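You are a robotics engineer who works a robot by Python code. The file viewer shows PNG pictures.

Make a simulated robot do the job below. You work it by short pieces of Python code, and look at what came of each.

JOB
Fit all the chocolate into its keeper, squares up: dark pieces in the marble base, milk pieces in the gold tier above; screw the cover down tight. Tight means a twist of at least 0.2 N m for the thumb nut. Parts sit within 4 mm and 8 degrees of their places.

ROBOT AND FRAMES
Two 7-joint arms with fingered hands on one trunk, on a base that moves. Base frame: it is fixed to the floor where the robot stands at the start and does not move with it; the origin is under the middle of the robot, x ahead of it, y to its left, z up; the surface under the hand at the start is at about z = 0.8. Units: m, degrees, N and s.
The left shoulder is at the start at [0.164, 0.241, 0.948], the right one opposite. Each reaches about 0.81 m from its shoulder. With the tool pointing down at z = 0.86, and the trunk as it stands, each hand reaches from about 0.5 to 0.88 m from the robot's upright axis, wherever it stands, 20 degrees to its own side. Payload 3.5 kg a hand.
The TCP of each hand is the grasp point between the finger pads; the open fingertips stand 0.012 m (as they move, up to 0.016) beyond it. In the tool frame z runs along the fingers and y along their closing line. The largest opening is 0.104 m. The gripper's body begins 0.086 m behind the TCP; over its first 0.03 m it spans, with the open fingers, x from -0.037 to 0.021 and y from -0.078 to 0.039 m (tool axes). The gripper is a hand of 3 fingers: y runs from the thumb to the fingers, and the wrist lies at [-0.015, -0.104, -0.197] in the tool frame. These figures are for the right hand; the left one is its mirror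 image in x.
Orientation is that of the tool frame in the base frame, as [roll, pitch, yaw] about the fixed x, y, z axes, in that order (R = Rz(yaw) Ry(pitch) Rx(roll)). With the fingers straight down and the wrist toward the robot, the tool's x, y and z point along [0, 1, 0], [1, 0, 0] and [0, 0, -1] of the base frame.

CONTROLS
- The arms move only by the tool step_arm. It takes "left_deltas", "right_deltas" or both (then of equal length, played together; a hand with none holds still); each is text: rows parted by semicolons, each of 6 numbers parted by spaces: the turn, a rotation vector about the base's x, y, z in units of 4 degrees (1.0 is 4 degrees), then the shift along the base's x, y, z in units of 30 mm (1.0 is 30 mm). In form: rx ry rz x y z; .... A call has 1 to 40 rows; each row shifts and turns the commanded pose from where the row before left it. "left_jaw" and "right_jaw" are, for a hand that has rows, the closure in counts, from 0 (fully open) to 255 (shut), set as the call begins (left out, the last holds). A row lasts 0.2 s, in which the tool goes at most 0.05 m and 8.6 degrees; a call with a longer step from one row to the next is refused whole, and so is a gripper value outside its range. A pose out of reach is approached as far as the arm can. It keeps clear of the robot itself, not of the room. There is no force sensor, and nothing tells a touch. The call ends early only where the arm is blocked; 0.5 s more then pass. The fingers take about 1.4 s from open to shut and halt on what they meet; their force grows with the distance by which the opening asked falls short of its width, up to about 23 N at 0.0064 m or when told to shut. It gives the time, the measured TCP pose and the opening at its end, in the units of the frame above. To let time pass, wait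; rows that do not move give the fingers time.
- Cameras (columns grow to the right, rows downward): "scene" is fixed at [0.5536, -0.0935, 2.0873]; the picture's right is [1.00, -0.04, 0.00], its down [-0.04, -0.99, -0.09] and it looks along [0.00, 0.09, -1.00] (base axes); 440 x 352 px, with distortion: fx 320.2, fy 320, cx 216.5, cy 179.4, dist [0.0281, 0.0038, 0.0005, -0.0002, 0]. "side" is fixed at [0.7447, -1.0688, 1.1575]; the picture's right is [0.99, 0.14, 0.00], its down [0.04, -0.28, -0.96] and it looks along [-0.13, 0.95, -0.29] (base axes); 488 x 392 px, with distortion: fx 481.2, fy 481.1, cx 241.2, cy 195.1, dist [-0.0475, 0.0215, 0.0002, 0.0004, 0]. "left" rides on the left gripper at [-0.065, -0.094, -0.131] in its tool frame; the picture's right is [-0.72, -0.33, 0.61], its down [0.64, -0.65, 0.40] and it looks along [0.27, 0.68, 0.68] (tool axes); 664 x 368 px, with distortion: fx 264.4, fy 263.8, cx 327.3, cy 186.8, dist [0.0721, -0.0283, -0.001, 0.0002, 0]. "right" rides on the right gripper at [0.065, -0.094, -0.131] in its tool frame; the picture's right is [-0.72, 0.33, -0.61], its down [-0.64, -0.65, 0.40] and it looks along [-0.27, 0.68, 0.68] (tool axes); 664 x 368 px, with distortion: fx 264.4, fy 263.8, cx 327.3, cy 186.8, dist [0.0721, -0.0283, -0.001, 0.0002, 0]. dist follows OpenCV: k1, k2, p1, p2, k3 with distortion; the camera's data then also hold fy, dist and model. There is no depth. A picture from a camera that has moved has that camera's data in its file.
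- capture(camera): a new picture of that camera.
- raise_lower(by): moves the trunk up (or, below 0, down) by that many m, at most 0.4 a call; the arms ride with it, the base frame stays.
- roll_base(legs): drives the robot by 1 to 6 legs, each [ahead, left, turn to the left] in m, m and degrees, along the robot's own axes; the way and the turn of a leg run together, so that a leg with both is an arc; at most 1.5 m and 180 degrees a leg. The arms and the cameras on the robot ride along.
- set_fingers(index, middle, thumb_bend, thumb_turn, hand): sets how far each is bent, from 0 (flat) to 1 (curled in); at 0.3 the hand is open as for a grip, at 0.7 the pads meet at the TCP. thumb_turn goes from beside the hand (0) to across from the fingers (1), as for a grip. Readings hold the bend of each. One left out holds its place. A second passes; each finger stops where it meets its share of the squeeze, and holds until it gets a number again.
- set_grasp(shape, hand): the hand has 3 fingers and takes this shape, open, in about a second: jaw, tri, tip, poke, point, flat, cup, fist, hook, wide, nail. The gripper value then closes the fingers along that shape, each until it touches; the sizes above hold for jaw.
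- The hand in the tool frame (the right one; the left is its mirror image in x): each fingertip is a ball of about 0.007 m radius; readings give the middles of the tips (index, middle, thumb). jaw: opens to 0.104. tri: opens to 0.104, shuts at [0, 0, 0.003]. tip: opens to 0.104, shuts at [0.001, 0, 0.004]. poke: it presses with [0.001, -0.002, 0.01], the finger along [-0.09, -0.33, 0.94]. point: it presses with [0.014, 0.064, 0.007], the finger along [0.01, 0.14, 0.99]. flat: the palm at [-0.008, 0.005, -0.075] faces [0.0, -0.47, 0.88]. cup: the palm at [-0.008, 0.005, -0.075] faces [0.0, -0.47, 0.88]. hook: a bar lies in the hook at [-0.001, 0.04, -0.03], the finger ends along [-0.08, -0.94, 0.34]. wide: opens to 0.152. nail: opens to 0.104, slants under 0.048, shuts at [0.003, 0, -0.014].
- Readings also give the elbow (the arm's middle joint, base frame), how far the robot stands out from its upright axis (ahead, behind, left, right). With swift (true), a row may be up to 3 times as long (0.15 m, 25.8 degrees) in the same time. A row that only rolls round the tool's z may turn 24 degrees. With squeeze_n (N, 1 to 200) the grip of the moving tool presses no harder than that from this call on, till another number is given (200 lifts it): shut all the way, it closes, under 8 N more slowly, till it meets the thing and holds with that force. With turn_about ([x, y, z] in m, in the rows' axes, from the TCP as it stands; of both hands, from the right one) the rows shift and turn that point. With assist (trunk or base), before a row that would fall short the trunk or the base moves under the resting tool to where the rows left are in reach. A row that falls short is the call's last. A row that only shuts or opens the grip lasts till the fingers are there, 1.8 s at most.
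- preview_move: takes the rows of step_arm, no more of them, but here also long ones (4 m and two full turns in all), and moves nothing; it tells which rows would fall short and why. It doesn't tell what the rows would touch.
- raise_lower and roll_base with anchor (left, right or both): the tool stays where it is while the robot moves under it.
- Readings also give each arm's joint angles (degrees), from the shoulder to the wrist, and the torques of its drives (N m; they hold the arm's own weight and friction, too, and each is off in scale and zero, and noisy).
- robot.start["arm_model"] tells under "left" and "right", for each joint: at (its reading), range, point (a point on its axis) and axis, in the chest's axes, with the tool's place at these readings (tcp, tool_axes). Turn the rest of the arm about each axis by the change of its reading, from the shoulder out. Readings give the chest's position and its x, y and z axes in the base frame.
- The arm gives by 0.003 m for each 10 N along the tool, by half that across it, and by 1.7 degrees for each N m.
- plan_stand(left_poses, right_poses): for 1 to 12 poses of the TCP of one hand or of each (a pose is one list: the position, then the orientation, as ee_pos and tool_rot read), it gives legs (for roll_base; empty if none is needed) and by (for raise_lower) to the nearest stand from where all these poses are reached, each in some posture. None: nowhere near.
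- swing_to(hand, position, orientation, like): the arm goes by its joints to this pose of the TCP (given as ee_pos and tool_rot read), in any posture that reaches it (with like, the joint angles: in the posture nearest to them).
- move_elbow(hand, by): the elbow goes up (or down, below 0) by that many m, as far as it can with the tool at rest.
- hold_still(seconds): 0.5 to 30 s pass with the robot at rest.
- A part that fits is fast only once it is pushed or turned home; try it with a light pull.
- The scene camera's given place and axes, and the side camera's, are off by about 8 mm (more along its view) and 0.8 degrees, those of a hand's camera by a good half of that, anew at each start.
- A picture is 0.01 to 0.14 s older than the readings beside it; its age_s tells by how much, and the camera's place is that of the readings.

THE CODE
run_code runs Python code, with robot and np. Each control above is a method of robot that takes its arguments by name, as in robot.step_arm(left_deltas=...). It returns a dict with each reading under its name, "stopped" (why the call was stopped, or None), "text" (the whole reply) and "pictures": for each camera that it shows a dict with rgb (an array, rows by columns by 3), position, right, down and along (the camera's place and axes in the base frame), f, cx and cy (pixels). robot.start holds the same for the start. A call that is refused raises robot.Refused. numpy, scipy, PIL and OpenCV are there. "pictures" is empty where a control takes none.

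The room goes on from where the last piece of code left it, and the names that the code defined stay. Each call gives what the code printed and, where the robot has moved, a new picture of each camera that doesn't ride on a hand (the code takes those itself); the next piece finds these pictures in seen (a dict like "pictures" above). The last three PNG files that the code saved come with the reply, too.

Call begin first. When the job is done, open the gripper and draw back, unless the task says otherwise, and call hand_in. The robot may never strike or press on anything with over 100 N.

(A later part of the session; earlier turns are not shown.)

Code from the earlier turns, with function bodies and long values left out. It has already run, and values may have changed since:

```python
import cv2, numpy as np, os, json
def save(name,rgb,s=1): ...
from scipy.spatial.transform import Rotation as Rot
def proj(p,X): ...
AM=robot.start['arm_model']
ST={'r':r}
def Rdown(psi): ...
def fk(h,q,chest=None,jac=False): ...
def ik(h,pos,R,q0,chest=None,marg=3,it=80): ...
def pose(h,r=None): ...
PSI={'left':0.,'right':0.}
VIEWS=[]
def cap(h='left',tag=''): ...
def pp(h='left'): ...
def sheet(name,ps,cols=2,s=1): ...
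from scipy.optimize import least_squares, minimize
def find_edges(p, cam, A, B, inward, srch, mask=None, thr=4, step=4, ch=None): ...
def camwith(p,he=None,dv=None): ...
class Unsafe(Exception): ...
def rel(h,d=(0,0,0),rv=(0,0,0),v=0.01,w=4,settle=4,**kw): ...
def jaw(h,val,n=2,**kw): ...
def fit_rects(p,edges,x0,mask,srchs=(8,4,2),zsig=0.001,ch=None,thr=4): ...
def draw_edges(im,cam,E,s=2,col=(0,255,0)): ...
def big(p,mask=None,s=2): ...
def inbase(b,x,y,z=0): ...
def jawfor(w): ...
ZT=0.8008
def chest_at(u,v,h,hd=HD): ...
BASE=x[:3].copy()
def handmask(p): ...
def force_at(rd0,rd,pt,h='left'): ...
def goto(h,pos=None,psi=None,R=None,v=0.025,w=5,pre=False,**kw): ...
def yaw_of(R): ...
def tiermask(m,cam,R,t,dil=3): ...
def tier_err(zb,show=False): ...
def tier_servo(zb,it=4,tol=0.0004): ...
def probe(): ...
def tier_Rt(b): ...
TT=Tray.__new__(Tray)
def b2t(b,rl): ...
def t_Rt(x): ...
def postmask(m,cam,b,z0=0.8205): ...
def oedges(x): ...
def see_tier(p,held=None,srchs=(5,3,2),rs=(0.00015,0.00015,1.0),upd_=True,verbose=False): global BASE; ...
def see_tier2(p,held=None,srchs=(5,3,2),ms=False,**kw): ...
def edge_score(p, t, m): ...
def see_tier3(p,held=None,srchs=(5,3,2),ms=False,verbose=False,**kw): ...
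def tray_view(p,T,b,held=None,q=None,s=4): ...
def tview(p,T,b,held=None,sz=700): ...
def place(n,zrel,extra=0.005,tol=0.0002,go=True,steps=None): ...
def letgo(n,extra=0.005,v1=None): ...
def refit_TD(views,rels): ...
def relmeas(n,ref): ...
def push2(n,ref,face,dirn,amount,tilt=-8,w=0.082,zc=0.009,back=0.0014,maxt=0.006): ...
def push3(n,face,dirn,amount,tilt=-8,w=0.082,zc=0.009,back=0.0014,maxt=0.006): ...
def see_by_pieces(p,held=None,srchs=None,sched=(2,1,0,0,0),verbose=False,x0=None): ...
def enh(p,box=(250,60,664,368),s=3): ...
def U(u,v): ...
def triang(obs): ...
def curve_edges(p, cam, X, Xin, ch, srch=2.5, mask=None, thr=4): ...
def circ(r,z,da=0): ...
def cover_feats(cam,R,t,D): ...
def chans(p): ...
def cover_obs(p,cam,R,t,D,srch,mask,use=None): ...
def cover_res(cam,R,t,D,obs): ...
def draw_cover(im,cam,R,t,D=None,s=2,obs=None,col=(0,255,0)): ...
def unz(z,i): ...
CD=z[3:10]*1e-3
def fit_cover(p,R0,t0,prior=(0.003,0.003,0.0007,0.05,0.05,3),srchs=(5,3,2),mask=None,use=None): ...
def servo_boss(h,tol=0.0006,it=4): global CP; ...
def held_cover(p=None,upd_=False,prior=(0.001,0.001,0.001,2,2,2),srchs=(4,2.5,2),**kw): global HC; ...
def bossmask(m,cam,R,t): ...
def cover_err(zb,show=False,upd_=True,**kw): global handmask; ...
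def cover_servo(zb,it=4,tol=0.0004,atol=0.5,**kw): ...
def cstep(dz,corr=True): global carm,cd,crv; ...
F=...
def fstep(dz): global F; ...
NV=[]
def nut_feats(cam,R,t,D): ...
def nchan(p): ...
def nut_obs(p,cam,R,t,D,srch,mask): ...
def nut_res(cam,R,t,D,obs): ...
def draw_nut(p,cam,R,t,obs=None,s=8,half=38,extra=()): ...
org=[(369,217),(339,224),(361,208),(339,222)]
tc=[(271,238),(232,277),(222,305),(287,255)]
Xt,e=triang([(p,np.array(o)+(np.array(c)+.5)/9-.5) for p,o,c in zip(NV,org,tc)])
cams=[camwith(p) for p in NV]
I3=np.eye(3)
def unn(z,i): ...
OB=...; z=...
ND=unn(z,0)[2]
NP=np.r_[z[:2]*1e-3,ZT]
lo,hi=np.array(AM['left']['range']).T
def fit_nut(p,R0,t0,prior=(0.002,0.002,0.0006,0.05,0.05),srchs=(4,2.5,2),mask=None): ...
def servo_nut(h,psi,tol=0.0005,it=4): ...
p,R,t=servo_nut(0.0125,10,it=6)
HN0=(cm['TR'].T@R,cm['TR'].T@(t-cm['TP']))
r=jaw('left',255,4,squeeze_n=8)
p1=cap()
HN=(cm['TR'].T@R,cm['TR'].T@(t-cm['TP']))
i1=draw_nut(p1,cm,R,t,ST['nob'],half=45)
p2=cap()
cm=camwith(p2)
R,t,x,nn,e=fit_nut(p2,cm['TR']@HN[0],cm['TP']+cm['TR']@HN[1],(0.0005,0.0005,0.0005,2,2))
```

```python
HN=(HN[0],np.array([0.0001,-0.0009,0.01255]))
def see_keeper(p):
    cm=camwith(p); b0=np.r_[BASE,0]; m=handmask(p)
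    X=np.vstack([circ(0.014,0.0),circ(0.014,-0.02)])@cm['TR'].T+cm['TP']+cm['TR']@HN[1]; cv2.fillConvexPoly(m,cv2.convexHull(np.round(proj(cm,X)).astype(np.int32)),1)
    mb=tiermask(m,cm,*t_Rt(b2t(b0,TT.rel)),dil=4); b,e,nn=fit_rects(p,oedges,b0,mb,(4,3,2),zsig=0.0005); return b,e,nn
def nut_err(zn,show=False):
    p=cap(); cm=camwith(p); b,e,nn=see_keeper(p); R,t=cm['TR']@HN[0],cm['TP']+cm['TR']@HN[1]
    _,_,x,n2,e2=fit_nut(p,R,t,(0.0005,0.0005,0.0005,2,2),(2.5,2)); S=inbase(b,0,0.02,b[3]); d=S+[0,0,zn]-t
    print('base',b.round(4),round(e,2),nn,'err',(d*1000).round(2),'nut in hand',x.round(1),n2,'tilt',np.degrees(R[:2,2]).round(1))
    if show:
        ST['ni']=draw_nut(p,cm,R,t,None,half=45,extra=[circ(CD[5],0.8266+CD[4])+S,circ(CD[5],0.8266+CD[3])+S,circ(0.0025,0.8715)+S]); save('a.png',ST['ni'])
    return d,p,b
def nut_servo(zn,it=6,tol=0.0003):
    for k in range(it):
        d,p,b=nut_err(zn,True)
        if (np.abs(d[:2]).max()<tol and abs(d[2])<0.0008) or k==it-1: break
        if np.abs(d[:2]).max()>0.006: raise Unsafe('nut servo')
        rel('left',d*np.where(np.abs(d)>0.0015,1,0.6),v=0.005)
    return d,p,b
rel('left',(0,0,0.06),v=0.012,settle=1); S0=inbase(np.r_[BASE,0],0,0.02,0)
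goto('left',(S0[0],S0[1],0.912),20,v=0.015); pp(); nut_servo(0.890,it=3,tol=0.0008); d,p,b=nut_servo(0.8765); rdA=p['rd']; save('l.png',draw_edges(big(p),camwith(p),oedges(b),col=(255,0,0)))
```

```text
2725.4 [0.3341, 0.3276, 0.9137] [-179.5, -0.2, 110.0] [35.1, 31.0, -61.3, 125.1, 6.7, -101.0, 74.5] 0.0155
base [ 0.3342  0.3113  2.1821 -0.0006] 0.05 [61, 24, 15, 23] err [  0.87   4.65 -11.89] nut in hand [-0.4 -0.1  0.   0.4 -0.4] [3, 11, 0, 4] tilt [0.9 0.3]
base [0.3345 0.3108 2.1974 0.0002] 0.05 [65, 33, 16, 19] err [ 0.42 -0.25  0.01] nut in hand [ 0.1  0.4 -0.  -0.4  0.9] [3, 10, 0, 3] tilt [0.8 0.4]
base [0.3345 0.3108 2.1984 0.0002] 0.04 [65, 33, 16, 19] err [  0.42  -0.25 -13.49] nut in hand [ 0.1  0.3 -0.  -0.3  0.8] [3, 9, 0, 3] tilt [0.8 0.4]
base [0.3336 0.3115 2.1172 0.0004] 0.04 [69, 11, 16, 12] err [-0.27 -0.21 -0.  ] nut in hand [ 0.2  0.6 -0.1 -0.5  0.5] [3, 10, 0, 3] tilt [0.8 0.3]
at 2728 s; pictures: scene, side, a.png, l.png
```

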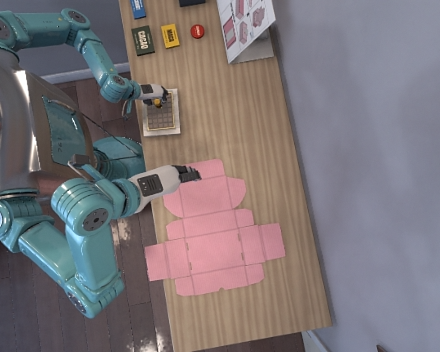

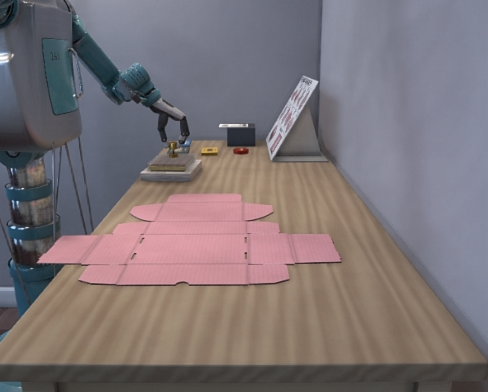

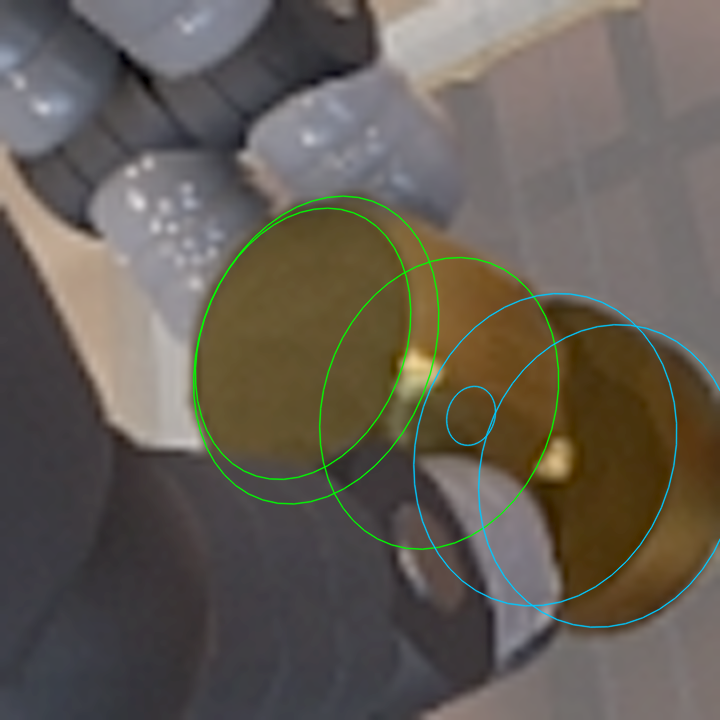

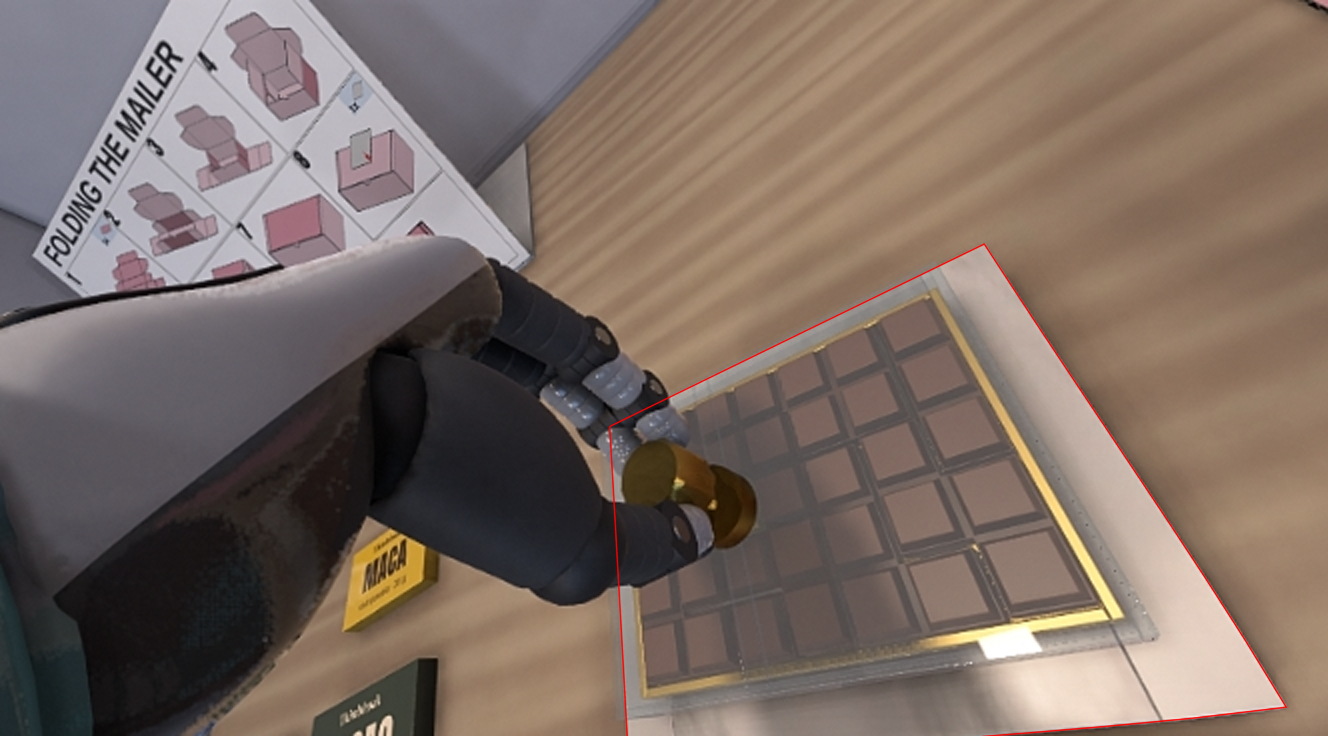

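```python
def wrench(rd0,rd,pt=np.zeros(3),h='left'):
    ch=(np.array(rd['chest position']),np.array(rd['chest axes']).T); p,R,J,pts=fk(h,rd[h+'_joint angles'],ch,True)
    X=p+R@pt; ax=J[3:].T; Jp=np.cross(ax,X-pts); dt=np.array(rd[h+'_joint torques'])-np.array(rd0[h+'_joint torques'])
    w=1/np.array([0.6,0.6,0.4,0.3,0.06,0.06,0.04]); A=np.c_[Jp,ax[:,2]]*w[:,None]; C=np.linalg.inv(A.T@A)
    return np.linalg.lstsq(A,dt*w,rcond=None)[0],np.sqrt(np.diag(C))
rel('left',(0,0,-0.003),(0.3,-0.7,0),v=0.001); d,p,b=nut_servo(0.8732,it=4); rdA=p['rd']
for k in range(14):
    lat=np.clip(d[:2]*0.4,-0.0004,0.0004) if k<2 else -np.clip(F[:2],-2,2)*0.00025
    rel('left',(lat[0],lat[1],-0.001),v=0.001); d,p,b=nut_err(0.8607,True); F=force_at(rdA,p['rd'],np.zeros(3)); print('==> gap %.1f'%(-d[2]*1000),'F',F.round(1),p['rd']['left_width'])
    if F[2]<-2.2 or np.abs(F[:2]).max()>3: break
```

```text
base [0.3355 0.3111 2.05   0.0004] 0.04 [69, 34, 15, 8] err [ 0.1  -0.45 -0.38] nut in hand [ 0.1  0.4  0.   0.  -0. ] [2, 9, 0, 3] tilt [-0.2  0.4]
base [0.3355 0.3111 2.0471 0.0003] 0.04 [69, 40, 15, 8] err [ 0.07 -0.35 -0.41] nut in hand [-0.2  0.4  0.2  0.6  0.3] [2, 8, 0, 4] tilt [-0.2  0.4]
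base [0.3355 0.3111 2.0436 0.0003] 0.04 [69, 40, 15, 8] err [ 0.08 -0.4  -0.42] nut in hand [-0.1  0.4  0.2  1.3  0.4] [2, 9, 0, 4] tilt [-0.2  0.4]
base [0.3349 0.3111 2.0508 0.    ] 0.04 [70, 18, 15, 8] err [ 0.19 -0.37  0.88] nut in hand [-1.1 -0.5 -0.3  0.5  1.3] [1, 7, 0, 4] tilt [-0.3  0.4]
base [ 0.3344  0.312   2.0991 -0.0005] 0.04 [70, 9, 15, 8] err [  0.01   0.63 -11.49] nut in hand [-1.  -0.5 -0.9 -0.8  0.4] [0, 7, 0, 4] tilt [-0.2  0.4]
==> gap 11.5 F [ 0.3  0.  -0.3] 0.0164
base [0.3342 0.3111 2.1128 0.0003] 0.04 [71, 13, 13, 3] err [-0.94 -0.23 -9.88] nut in hand [ 0.2  1.1  0.1 -0.3 -0.1] [2, 9, 0, 3] tilt [-0.2  0.4]
==> gap 9.9 F [ 0.2  0.2 -0.7] 0.0164
base [ 0.3344  0.312   2.0417 -0.0003] 0.05 [71, 9, 14, 3] err [-0.81  0.86 -8.67] nut in hand [ 0.2  1.   0.1 -0.2  0. ] [2, 8, 0, 3] tilt [-0.2  0.4]
==> gap 8.7 F [ 0.3 -0.2 -0.6] 0.0164
base [ 0.3344  0.311   2.028  -0.    ] 0.04 [71, 12, 11, 7] err [-0.07 -0.17 -8.22] nut in hand [ 0.1  1.   0.2  0.3 -0.5] [1, 9, 0, 3] tilt [-0.2  0.4]
==> gap 8.2 F [ 0.   0.1 -0.1] 0.0164
base [0.3348 0.3107 2.0737 0.0003] 0.05 [71, 16, 7, 7] err [-0.06 -0.07 -6.95] nut in hand [ 0.2  1.2  0.2  0.  -1.1] [1, 9, 0, 3] tilt [-0.2  0.4]
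==> gap 7.0 F [-0.4  0.3  0.4] 0.0164
base [0.3341 0.3103 2.1721 0.0002] 0.03 [72, 8, 3, 3] err [-0.87  0.27 -5.85] nut in hand [ 0.   1.1  0.  -0.5 -0.4] [2, 9, 0, 4] tilt [-0.1  0.3]
==> gap 5.9 F [1.3 0.9 0.3] 0.0163
base [ 0.3335  0.312   2.079  -0.0002] 0.04 [72, 2, 14, 4] err [-0.57  0.18 -4.53] nut in hand [ 0.1  0.5 -0.  -0.7  0.7] [2, 8, 0, 3] tilt [-0.2  0.4]
==> gap 4.5 F [1.1 1.9 0.5] 0.0164
base [ 0.3336  0.3121  2.0848 -0.0002] 0.04 [72, 3, 14, 5] err [-0.4   0.33 -4.35] nut in hand [ 0.3  0.8  0.  -0.6  0.4] [2, 9, 0, 3] tilt [-0.2  0.4]
==> gap 4.4 F [-1.   0.5 -0.2] 0.0164
base [ 0.3335  0.312   2.0825 -0.0001] 0.05 [72, 3, 14, 4] err [-0.52  0.28 -4.13] nut in hand [ 0.2  1.   0.1 -0.6 -0.3] [3, 10, 0, 3] tilt [-0.2  0.4]
==> gap 4.1 F [-1.4 -0.6 -3.1] 0.0153
at 2745 s; pictures: scene, side, a.png
```

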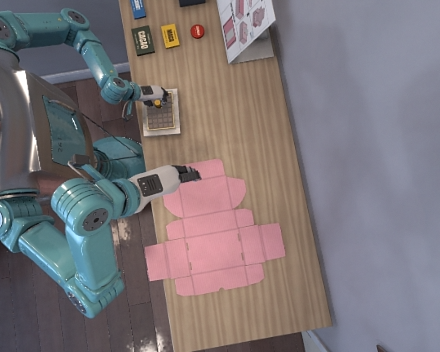

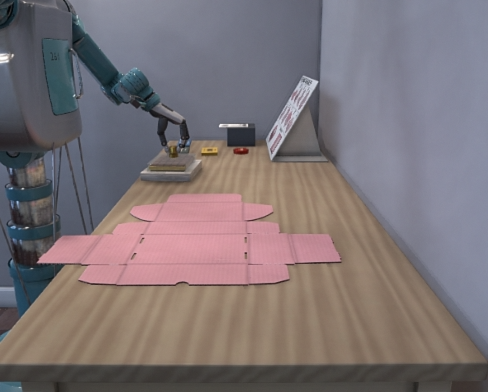

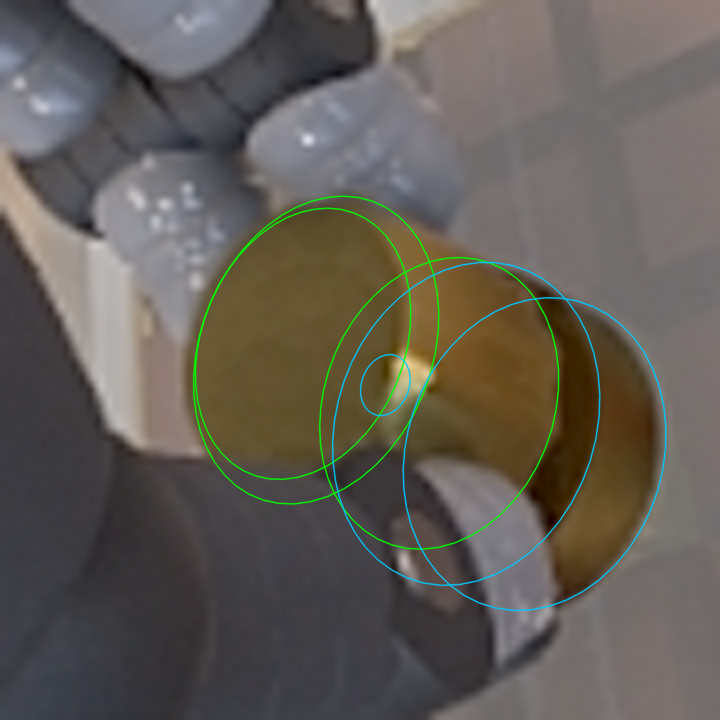

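```python
def gfeat(rd,h='left'):
    ch=(np.array(rd['chest position']),np.array(rd['chest axes']).T); p,R,J,pts=fk(h,rd[h+'_joint angles'],ch,True); ax=J[3:].T; V=[]
    for k in range(7): V.append(np.array([ax[k],ax[k+1],np.cross(ax[k],ax[k+1])]) if k<6 else R.T)
    return [np.r_[np.cross(np.vstack(V[i:]),[0,0,1])@ax[i],1] for i in range(7)],(p,R,ax,pts)
RD=[]; seenq=set()
for v in VIEWS:
    rd=v.get('rd') if isinstance(v,dict) else None
    if rd and 'left_joint torques' in rd and 'chest axes' in rd:
        key=tuple(np.round(rd['left_joint angles'],0))
        if key not in seenq: seenq.add(key); RD.append(rd)
print(len(VIEWS),len(RD)); FE=[gfeat(rd)[0] for rd in RD]; TQ=np.array([rd['left_joint torques'] for rd in RD]); GC=[]; GS=[]
for i in range(7):
    A=np.array([f[i] for f in FE]); y=TQ[:,i]; w=np.ones(len(y))
    for it in range(8):
        c=np.linalg.solve((A*w[:,None]).T@A+1e-4*np.eye(A.shape[1]),(A*w[:,None]).T@y); r=y-A@c; s=1.48*np.median(np.abs(r)); w=1/(1+(r/(2*s))**2)
    GC.append(c); GS.append(s); print(i,round(s,3),np.percentile(r,[5,25,75,95]).round(2))
GS=np.array(GS)
def absw(rd,pt=np.zeros(3),full=False):
    f,(p,R,ax,pts)=gfeat(rd); dt=np.array(rd['left_joint torques'])-np.array([a@c for a,c in zip(f,GC)])
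    A=np.c_[np.cross(ax,p+R@pt-pts),ax[:,2],ax[:,:2]]/GS[:,None]; A=np.vstack([A,np.c_[np.zeros((2,4)),np.eye(2)/0.06]]); y=np.r_[dt/GS,0,0]
    x=np.linalg.lstsq(A,y,rcond=None)[0]
    return (x,np.sqrt(np.diag(np.linalg.inv(A.T@A))),dt) if full else x[:4]
print(absw(rdA,full=True)); print(absw(p['rd'],full=True))
print([robot.capture(camera='side')['left_joint torques'] for k in range(4)])
```

```text
1295 731
0 0.344 [-1.08 -0.24  0.23  0.54]
1 0.379 [-0.56 -0.26  0.25  0.51]
2 0.206 [-0.61 -0.14  0.14  0.44]
3 0.19 [-0.4  -0.13  0.13  0.29]
4 0.04 [-0.1  -0.03  0.03  0.18]
5 0.035 [-0.1  -0.02  0.02  0.1 ]
6 0.026 [-0.05 -0.02  0.02  0.04]
(array([-0.0827,  0.228 ,  0.8746, -0.036 ,  0.0012,  0.0106]), array([0.4312, 0.3249, 0.5893, 0.044 , 0.0576, 0.0568]), array([ 0.4533, -0.1188,  0.2084,  0.1399, -0.0784, -0.0052, -0.0329]))
(array([-1.4861, -0.5099, -2.3101,  0.0092, -0.003 ,  0.0063]), array([0.4327, 0.3238, 0.5909, 0.044 , 0.0576, 0.0567]), array([-1.1778,  0.1013, -1.0599, -0.3896,  0.5471, -0.1544, -0.0329]))
Traceback (most recent call last):
  File "code184", line 24, in <module>
    print([robot.capture(camera='side')['left_joint torques'] for k in range(4)])
           ~~~~~~~~~~~~~~~~~~~~~~~~~~~~^^^^^^^^^^^^^^^^^^^^^^
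KeyError: 'left_joint torques'
at 2745 s; pictures: none, as the robot has not moved
```

```python
TURN=[0.0]; LOG=[]
def rdnow(): return {k:v for k,v in ST['r'].items() if k not in('pictures','text')}
def stroke(to,step=10,fz=-1.5,mlim=0.2,look_every=4,verbose=True):
    W=absw(rdnow()); k=0; hits=0
    while PSI['left']>to+1:
        da=min(step,PSI['left']-to); cor=np.r_[-np.clip(W[:2],-4,4)*0.00018,np.clip(fz-W[2],-3,3)*0.00018]
        Rt_=pose('left')[1]; tl=np.degrees(np.cross(-Rt_[:,2],[0,0,1]))*0.3; arm=Rt_@[0,-0.0006,0]; rv=np.array([tl[0],tl[1],-da])
        r=rel('left',cor-np.cross(np.radians(rv),arm),rv,w=3.4,settle=2); TURN[0]+=da; W=absw(rdnow()); k+=1
        LOG.append((TURN[0],PSI['left'],*W,pose('left')[0][2],r['left_width']))
        if verbose: print('%.0f psi %.0f'%(TURN[0],PSI['left']),W[:3].round(1),'Mz %.3f'%W[3],pose('left')[0].round(4),r['left_width'])
        if r.get('stopped'): print(r['stopped']); return 'stopped'
        if np.abs(W[:2]).max()>6 or abs(W[2])>12: return 'force'
        hits=hits+1 if W[3]<-mlim else 0
        if hits>=2 or W[3]<-mlim-0.12: return 'torque'
    return 'end'
print(stroke(-70)); d,p,b=nut_err(0.8607,True)
```

```text
10 psi 10 [ 0.  -0.9 -3.7] Mz 0.013 [0.3346 0.3314 0.8772] 0.0152
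20 psi 0 [ 0.9 -0.  -0.3] Mz -0.001 [0.3347 0.3311 0.8776] 0.0154
30 psi -10 [ 0.4  1.4 -0.2] Mz 0.050 [0.3346 0.3311 0.8776] 0.0153
40 psi -19 [ 0.8  0.3 -3. ] Mz -0.045 [0.3345 0.3307 0.8772] 0.0154
50 psi -30 [ 2.1  1.5 -0.3] Mz 0.011 [0.3359 0.3303 0.8765] 0.0181
60 psi -40 [ 1.6 -0.3 -1.5] Mz -0.066 [0.3343 0.3316 0.8761] 0.017
70 psi -50 [2.6 0.5 0.4] Mz -0.026 [0.3341 0.3312 0.8759] 0.017
80 psi -60 [0.2 1.4 2.1] Mz 0.060 [0.3324 0.3313 0.876 ] 0.017
90 psi -70 [ 1.3 -0.3 -3.1] Mz -0.043 [0.3321 0.3312 0.8756] 0.0168
end
base [ 0.3332  0.3115  1.9342 -0.001 ] 0.07 [3, 2, 0, 71] err [ 0.18  0.61 -3.05] nut in hand [ 0.2 -0.4  1.4 -0.1  0.8] [2, 6, 0, 2] tilt [ 0.4 -0.3]
at 2755 s; pictures: scene, side, a.png
```

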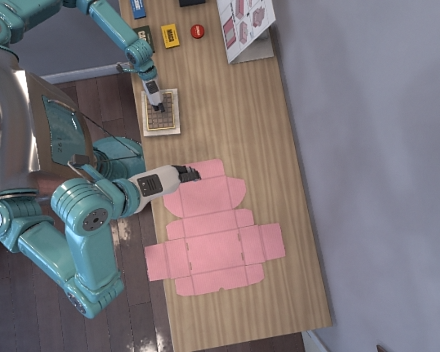

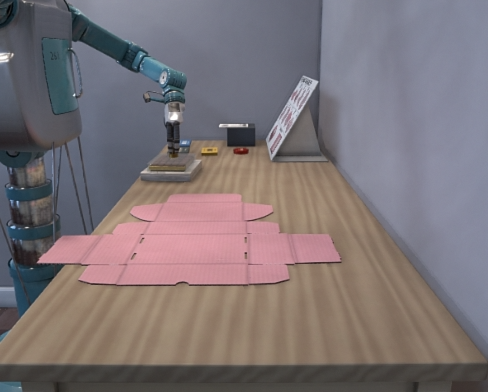

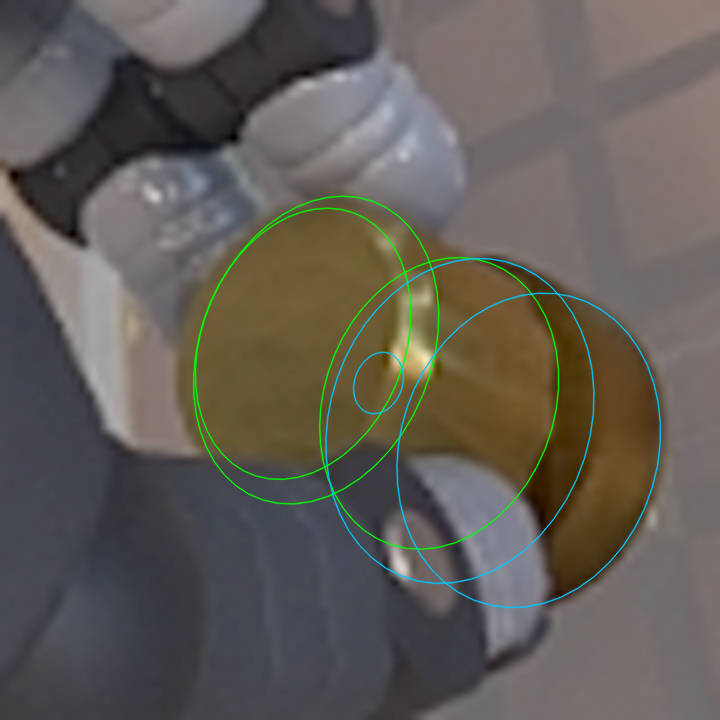

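```python
print(stroke(-160,fz=-1.0)); pp()
rel('left',(0,0,0.0003)); jaw('left',jawfor(0.042),6,squeeze_n=8)
def nut_state(p=None,gap0=0.003):
    p=p or cap(); cm=camwith(p); b0=np.r_[BASE,0]; m=handmask(p); S=inbase(b0,0,0.02,0)
    X=np.vstack([circ(0.015,0.850),circ(0.015,0.885)])+S; cv2.fillConvexPoly(m,cv2.convexHull(np.round(proj(cm,X)).astype(np.int32)),1)
    b,e,nn=fit_rects(p,oedges,b0,tiermask(m,cm,*t_Rt(b2t(b0,TT.rel)),dil=3),(5,3,2),zsig=0.0005); S=inbase(b,0,0.02,b[3])
    R,t,x,n2,e2=fit_nut(p,I3,S+[0,0,0.8607+gap0],(0.0003,0.0003,0.003,0.3,0.3),(4,2.5,2),mask=handmask(p))
    print('base',b.round(4),nn,'nut',x.round(2),n2,'gap %.2f'%((t[2]-S[2]-0.8607)*1000),'TCP-nut',((cm['TP']-t)*1000).round(1))
    ST['ni']=draw_nut(p,cm,R,t,ST['nob'],half=45,extra=[circ(CD[5],0.8266+CD[4])+S,circ(CD[5],0.8266+CD[3])+S]); save('a.png',ST['ni']); return p,b,t
p,b,t=nut_state(gap0=0.0035)
s=robot.capture(camera='side')['pictures']['side']['rgb']; save('b.png',cv2.resize(s[120:190,125:235],None,fx=9,fy=9,interpolation=cv2.INTER_CUBIC))
```

```text
100 psi -80 [ 2.7 -0.1 -2.2] Mz 0.067 [0.3321 0.3311 0.8755] 0.0182
110 psi -90 [ 1.4  0.4 -1.4] Mz 0.032 [0.3332 0.3304 0.8762] 0.0182
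120 psi -100 [ 0.2 -0.   0.2] Mz 0.059 [0.3331 0.3302 0.8761] 0.0182
130 psi -110 [-0.2 -0.6 -2.2] Mz 0.003 [0.3327 0.3304 0.8758] 0.0182
140 psi -119 [0.5 2.  1.7] Mz 0.021 [0.3317 0.3306 0.8767] 0.0176
150 psi -130 [ 0.6 -1.8 -2.9] Mz 0.046 [0.3322 0.3307 0.8765] 0.0175
160 psi -139 [ 0.3 -1.5 -0.2] Mz 0.020 [0.3318 0.3311 0.8768] 0.0167
170 psi -149 [-0.5 -2.7 -0.8] Mz 0.002 [0.332  0.3301 0.8769] 0.0167
180 psi -160 [-0.1 -0.6 -0.1] Mz -0.047 [0.3321 0.3306 0.877 ] 0.0167
end
2765.1 [0.3321, 0.3306, 0.877] [179.8, 0.0, -69.8] [69.2, 21.3, -87.2, 69.6, 102.0, -95.1, -121.4] 0.0167
numpy/_core/fromnumeric.py:3860: RuntimeWarning: Mean of empty slice.
  return _methods._mean(a, axis=axis, dtype=dtype,
numpy/_core/_methods.py:144: RuntimeWarning: invalid value encountered in scalar divide
  ret = ret.dtype.type(ret / rcount)
base [ 0.2156  0.3071  4.0457 -0.    ] [0, 0, 0, 0] nut [ 0.01 -0.05  1.73 -0.02 -0.  ] [3, 0, 0, 3] gap 5.23 TCP-nut [118.    3.1  10.3]
at 2769 s; pictures: scene, side, a.png, b.png
```

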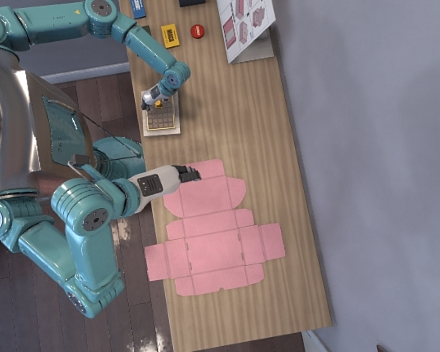

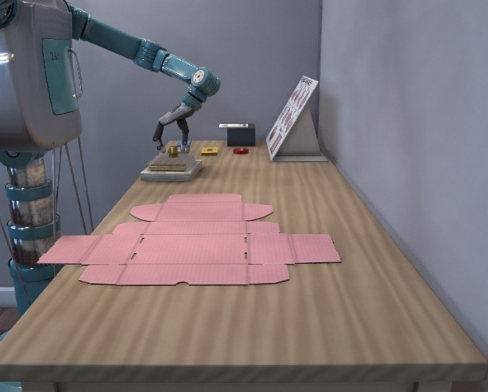

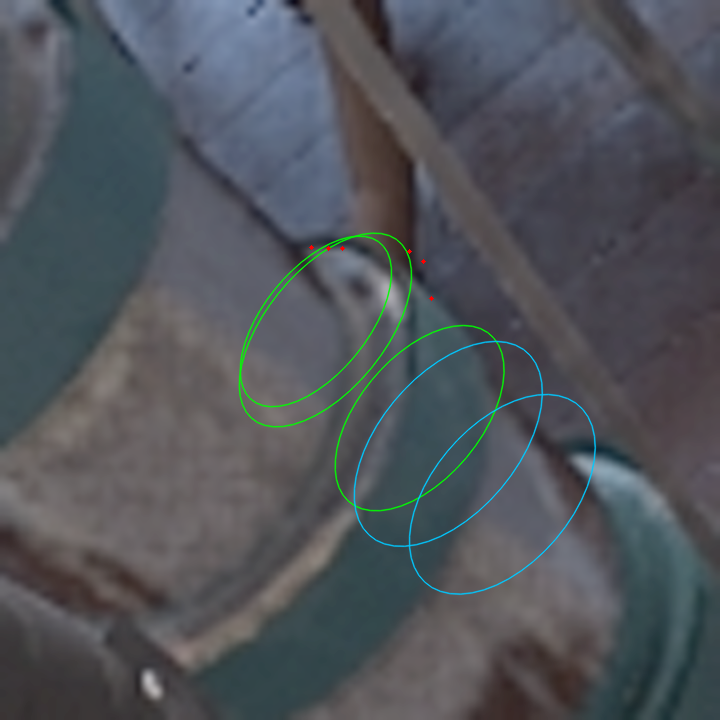

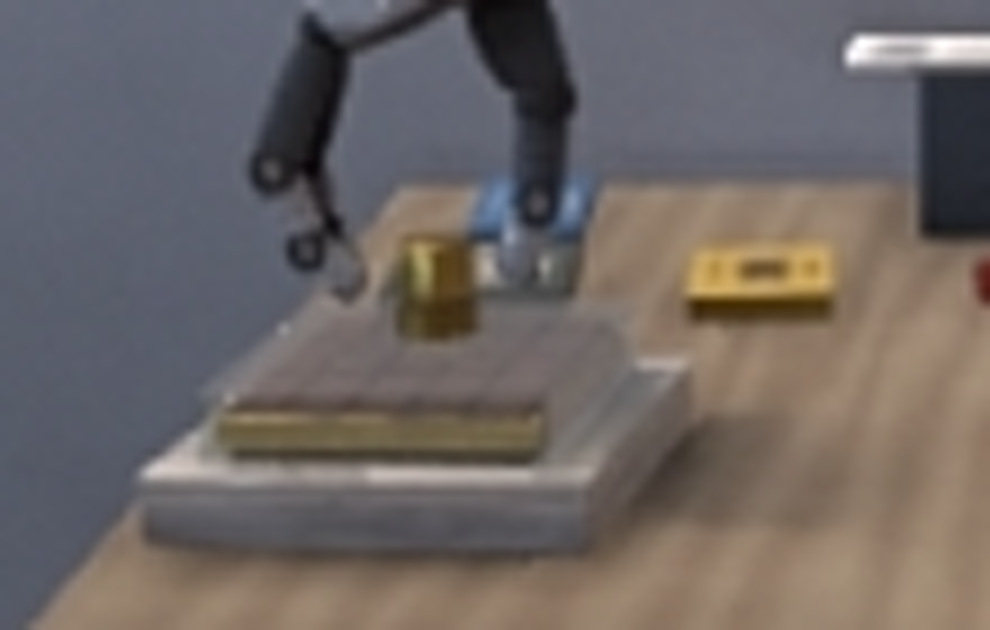

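```python
def fit_base2(p,mask,srchs=(4,3,2),x0=None):
    cam=camwith(p); x0=np.r_[BASE,0] if x0 is None else x0; x=x0.copy(); pr=np.array([0.001,0.001,2,0.0005])
    for srch in srchs:
        obs=[find_edges(p,cam,*e,srch,mask,step=4) for e in oedges(x)]; O=np.vstack(obs)
        def res(x):
            X=np.vstack([A+(B-A)*o[:,:1] for (A,B,_),o in zip(oedges(x),obs)]); return np.r_[((proj(cam,X)-O[:,1:3])*O[:,3:5]).sum(1)/0.3,np.repeat((x-x0)/pr,4)*0.5]
        x=least_squares(res,x,loss='soft_l1',x_scale=[1e-3,1e-3,1,1e-3]).x
    return x,[len(o) for o in obs]
def nut_state(p=None,gap0=0.003):
    p=p or cap(); cm=camwith(p); b0=np.r_[BASE,0]; m=handmask(p); S=inbase(b0,0,0.02,0)
    X=np.vstack([circ(0.015,0.850),circ(0.015,0.885)])+S; cv2.fillConvexPoly(m,cv2.convexHull(np.round(proj(cm,X)).astype(np.int32)),1)
    b,nn=fit_base2(p,tiermask(m,cm,*t_Rt(b2t(b0,TT.rel)),dil=1)); S=inbase(b,0,0.02,b[3])
    R,t,x,n2,e2=fit_nut(p,I3,S+[0,0,0.8607+gap0],(0.0002,0.0002,0.003,0.2,0.2),(4,2.5,2),mask=handmask(p))
    print('base',b.round(4),nn,'nut',x.round(2),n2,'gap %.2f'%((t[2]-S[2]-0.8607)*1000),'TCP-stud',((cm['TP']-S-[0,0,0.8607])*1000).round(1))
    ST['ni']=draw_nut(p,cm,R,t,ST['nob'],half=45,extra=[circ(CD[5],0.8266+CD[4])+S,circ(CD[5],0.8266+CD[3])+S]); save('a.png',ST['ni']); return p,b,t
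def rewind(to=15):
    while PSI['left']<to-1:
        da=min(60,to-PSI['left']); Rt_=pose('left')[1]; tl=np.degrees(np.cross(-Rt_[:,2],[0,0,1]))*0.5
        r=rel('left',(0,0,0),(tl[0],tl[1],da),w=4,settle=2); e=pose('left')[0][:2]-inbase(np.r_[BASE,0],0,0.02,0)[:2]
        if r.get('stopped') or np.abs(e).max()>0.005: raise Unsafe('rewind %s %s'%(r.get('stopped'),e))
nut_state(gap0=0.0035); i1=ST['ni']; rewind(-75); nut_state(gap0=0.0035); i2=ST['ni']; rewind(15); p,b,t=nut_state(gap0=0.0035); pp(); sheet('a.png',[cv2.resize(i,(600,600)) for i in (i1,i2,ST['ni'])],3)
```

```text
base [0.3343 0.3108 2.3495 0.0001] [1, 0, 46, 24] nut [ 0.08 -0.23  0.93  0.02  0.06] [19, 5, 0, 7] gap 4.43 TCP-stud [-1.2 -0.7 15.5]
base [ 0.3353  0.3111  1.9431 -0.0004] [4, 10, 15, 59] nut [ 0.33 -0.75  0.47 -0.03  0.01] [15, 11, 0, 8] gap 3.97 TCP-stud [-1.4 -0.4 14.5]
base [0.3335 0.3108 2.113  0.0002] [68, 37, 13, 39] nut [ 0.77 -0.03  0.2  -0.03 -0.06] [16, 18, 7, 8] gap 3.70 TCP-stud [-1.1 -0.4 14.8]
2780.0 [0.3324, 0.3308, 0.8754] [-180.0, -0.2, 104.7] [34.7, 35.3, -66.8, 121.4, 5.7, -89.5, 75.0] 0.0413
at 2780 s; pictures: scene, side, a.png
```

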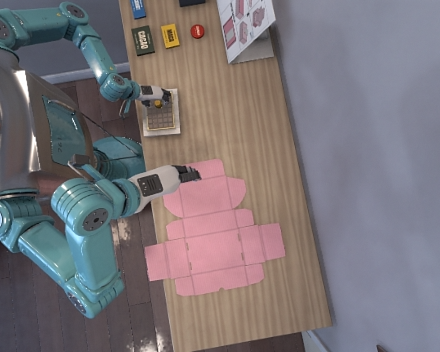

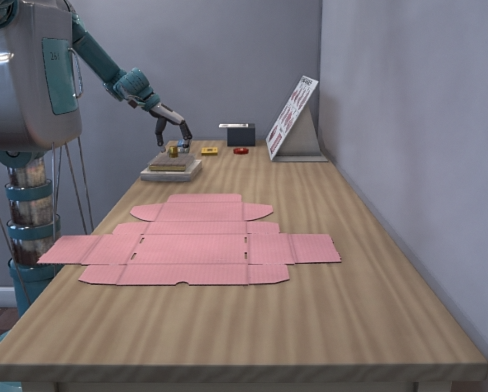

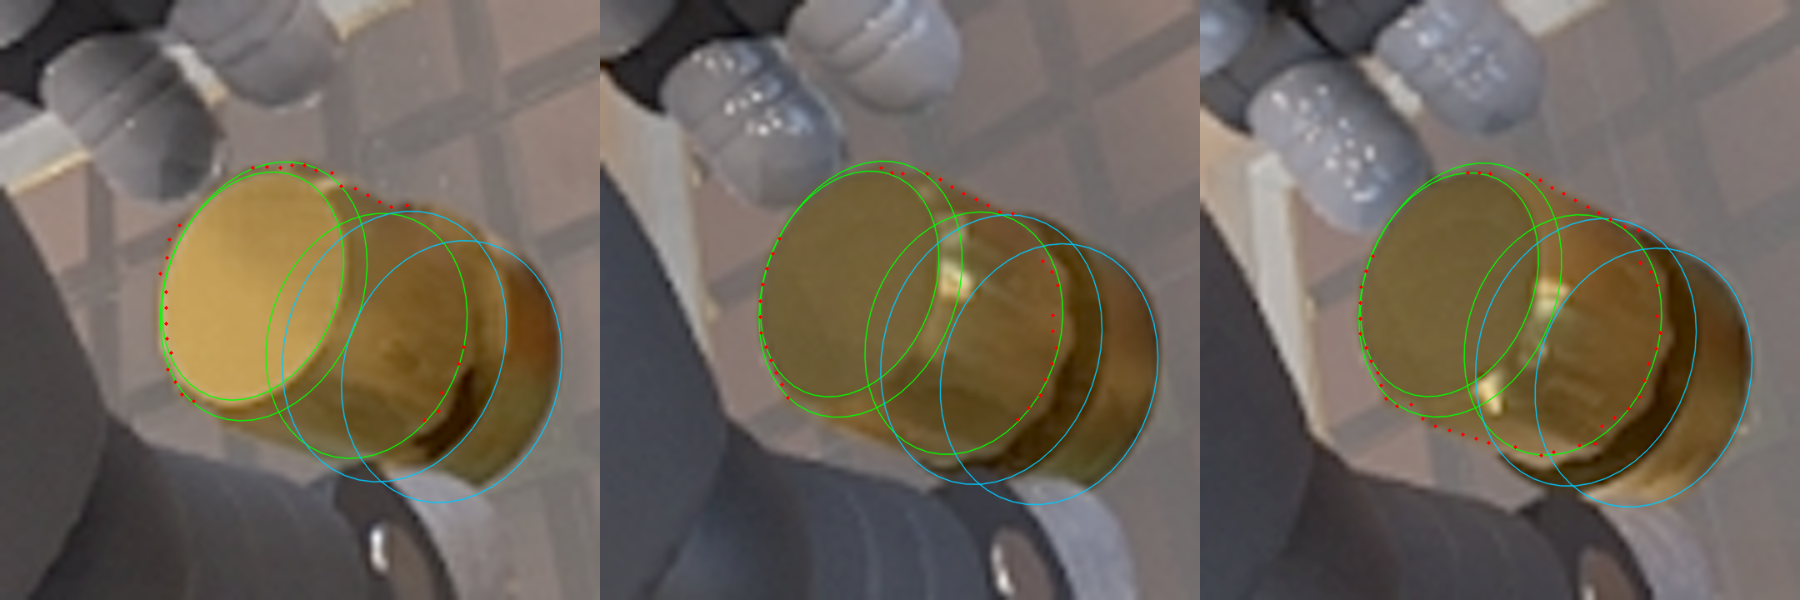

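```python
GAPS=[(TURN[0],3.70)]; NI=[ST['ni']]
def regrip(gap,sq=8):
    for k in range(4):
        p,b,t=nut_state(gap0=gap); cm=camwith(p); S=inbase(b,0,0.02,b[3]); d=S+[0,0,0.8607+gap+0.0122]-(cm['TP']+cm['TR']@[0,-0.0006,0])
        if np.abs(d).max()<0.0005 or k==3: break
        rel('left',d*0.7,v=0.002,settle=3)
    jaw('left',255,9,squeeze_n=2); r=jaw('left',255,4,squeeze_n=sq); print('gripped',r['left_width'],r['left_fingertips'],absw(rdnow()).round(2))
def unhand(gap):
    jaw('left',jawfor(0.042),6,squeeze_n=8); rewind(15); p,b,t=nut_state(gap0=gap); gp=(t[2]-b[3]-0.8607); GAPS.append((TURN[0],round(gp*1000,2))); NI.append(ST['ni']); print(GAPS); sheet('a.png',[cv2.resize(i,(600,600)) for i in NI[-3:]],len(NI[-3:])); return gp
regrip(0.0035); res=stroke(-165,fz=-1.0); print(res)
if res=='end': gap=unhand(0.003)
```

```text
base [0.3335 0.3108 2.1135 0.0002] [68, 37, 13, 39] nut [ 0.76 -0.06  0.2  -0.03 -0.05] [16, 17, 8, 8] gap 3.70 TCP-stud [-1.1 -0.4 14.8]
base [0.3339 0.3113 2.1241 0.    ] [69, 37, 13, 36] nut [ 0.58 -0.01  0.38 -0.01 -0.04] [16, 13, 5, 8] gap 3.88 TCP-stud [ 0.1 -0.4 14.7]
base [0.334  0.3119 2.1189 0.0005] [69, 37, 15, 36] nut [ 0.45  0.05  0.39  0.01 -0.03] [19, 12, 6, 8] gap 3.89 TCP-stud [ 0.2  0.7 15.8]
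base [0.3339 0.3114 2.0975 0.0006] [69, 37, 13, 33] nut [ 0.67  0.08  0.35 -0.04 -0.06] [16, 13, 0, 8] gap 3.85 TCP-stud [ 1.1 -0.4 15.9]
gripped 0.0157 [[-0.0096, 0.0131, 0.0055], [0.0075, 0.0143, 0.004], [0.0006, -0.0204, 0.0033]] [-1.79 -1.4  -0.76 -0.02]
190 psi 5 [-2.9 -1.1 -1.4] Mz 0.004 [0.3342 0.3316 0.8782] 0.0152
200 psi -5 [-0.6 -0.7 -1.7] Mz -0.117 [0.3347 0.3313 0.8781] 0.0151
210 psi -15 [0.  2.7 3.3] Mz 0.078 [0.3346 0.3308 0.8781] 0.017
220 psi -25 [-0.2  1.7  3.9] Mz 0.075 [0.3348 0.3308 0.8775] 0.017
230 psi -35 [0.9 1.  0.7] Mz 0.060 [0.3348 0.3303 0.877 ] 0.0188
240 psi -45 [ 0.5 -0.6 -3.3] Mz -0.017 [0.3358 0.3303 0.8765] 0.0178
250 psi -55 [-1.7 -1.6 -3.1] Mz -0.022 [0.3341 0.3292 0.8765] 0.0171
260 psi -65 [-1.3 -0.  -4. ] Mz 0.019 [0.3339 0.3292 0.8766] 0.0162
270 psi -75 [ 0.3  2.  -1.8] Mz 0.039 [0.3336 0.3297 0.8765] 0.0157
280 psi -85 [1.3 1.3 0.5] Mz -0.066 [0.3335 0.3297 0.8766] 0.0152
290 psi -95 [0.9 0.2 0.5] Mz 0.058 [0.3332 0.3296 0.8767] 0.0151
300 psi -105 [ 3.3  0.7 -0.2] Mz -0.047 [0.3334 0.3296 0.8766] 0.0151
310 psi -115 [ 1.6  0.3 -0.5] Mz 0.070 [0.3329 0.3293 0.8769] 0.0151
320 psi -125 [ 1.2 -1.8 -2.4] Mz -0.015 [0.3326 0.3301 0.8762] 0.0166
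330 psi -135 [ 2.7  0.4 -0.2] Mz 0.033 [0.3323 0.3303 0.8764] 0.0166
340 psi -145 [0.9 0.4 0.5] Mz -0.029 [0.3319 0.3308 0.8765] 0.0166
350 psi -155 [0.5 0.1 0.1] Mz 0.027 [0.3322 0.3296 0.876 ] 0.0166
360 psi -165 [ 1.4 -0.7 -2.4] Mz -0.009 [0.3323 0.3301 0.8758] 0.0162
end
base [0.3341 0.3112 2.1364 0.0003] [67, 37, 12, 40] nut [ 0.87  0.    0.05 -0.04 -0.09] [16, 18, 6, 8] gap 3.05 TCP-stud [-1.7 -1.1 14.7]
[(180.0, 3.7), (360.0, np.float64(3.05))]
at 2821 s; pictures: scene, side, a.png
```

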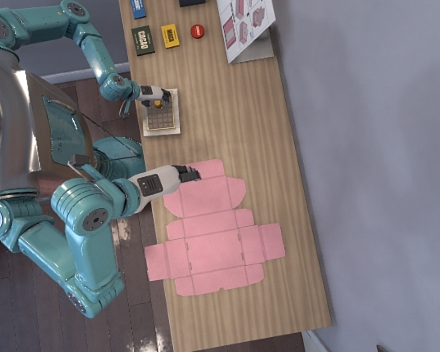

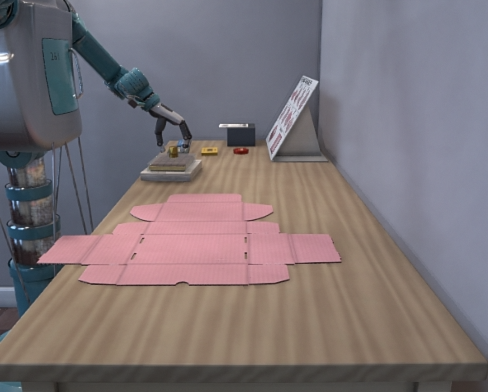

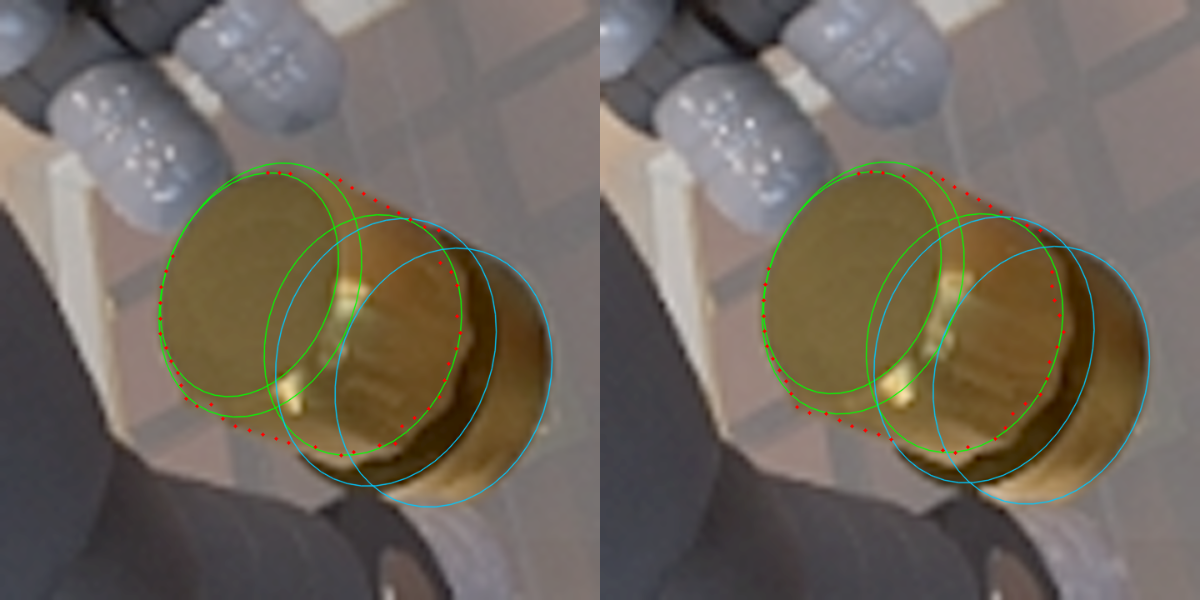

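```python
_ns=nut_state
import io,contextlib
def quiet(f,*a,**k):
    with contextlib.redirect_stdout(io.StringIO()): return f(*a,**k)
for s_ in range(2):
    quiet(regrip,gap); n0=len(LOG); res=stroke(-165,fz=-1.0,verbose=False); L=np.array(LOG[n0:]); print(res,'Mz',L[:,5].round(2),'Fmax',np.abs(L[:,2:5]).max(0).round(1))
    if res!='end': break
    gap=unhand(gap-0.00075)
```

```text
end Mz [ 0.09 -0.15 -0.07 -0.05  0.05  0.01  0.08  0.01  0.08 -0.05 -0.07  0.03 -0.03 -0.03  0.03 -0.   -0.04 -0.08] Fmax [3.4 2.6 2.7]
base [0.3343 0.3117 2.0654 0.0009] [69, 37, 12, 33] nut [ 0.83  0.    0.59 -0.02 -0.02] [15, 12, 0, 8] gap 2.88 TCP-stud [ 0.5 -0.8 14.4]
[(180.0, 3.7), (360.0, np.float64(3.05)), (540.0, np.float64(2.88))]
end Mz [-0.06 -0.08 -0.05  0.05  0.01  0.07 -0.07  0.05  0.04 -0.01  0.01 -0.03 -0.03 -0.03  0.   -0.01 -0.01 -0.02] Fmax [2.7 2.4 3.4]
base [0.3337 0.3124 2.1652 0.0003] [69, 37, 12, 36] nut [ 0.96  0.27 -0.09 -0.05 -0.09] [15, 17, 8, 8] gap 2.04 TCP-stud [-0.5  0.2 12.9]
[(180.0, 3.7), (360.0, np.float64(3.05)), (540.0, np.float64(2.88)), (720.0, np.float64(2.04))]
at 2900 s; pictures: scene, side, a.png
```

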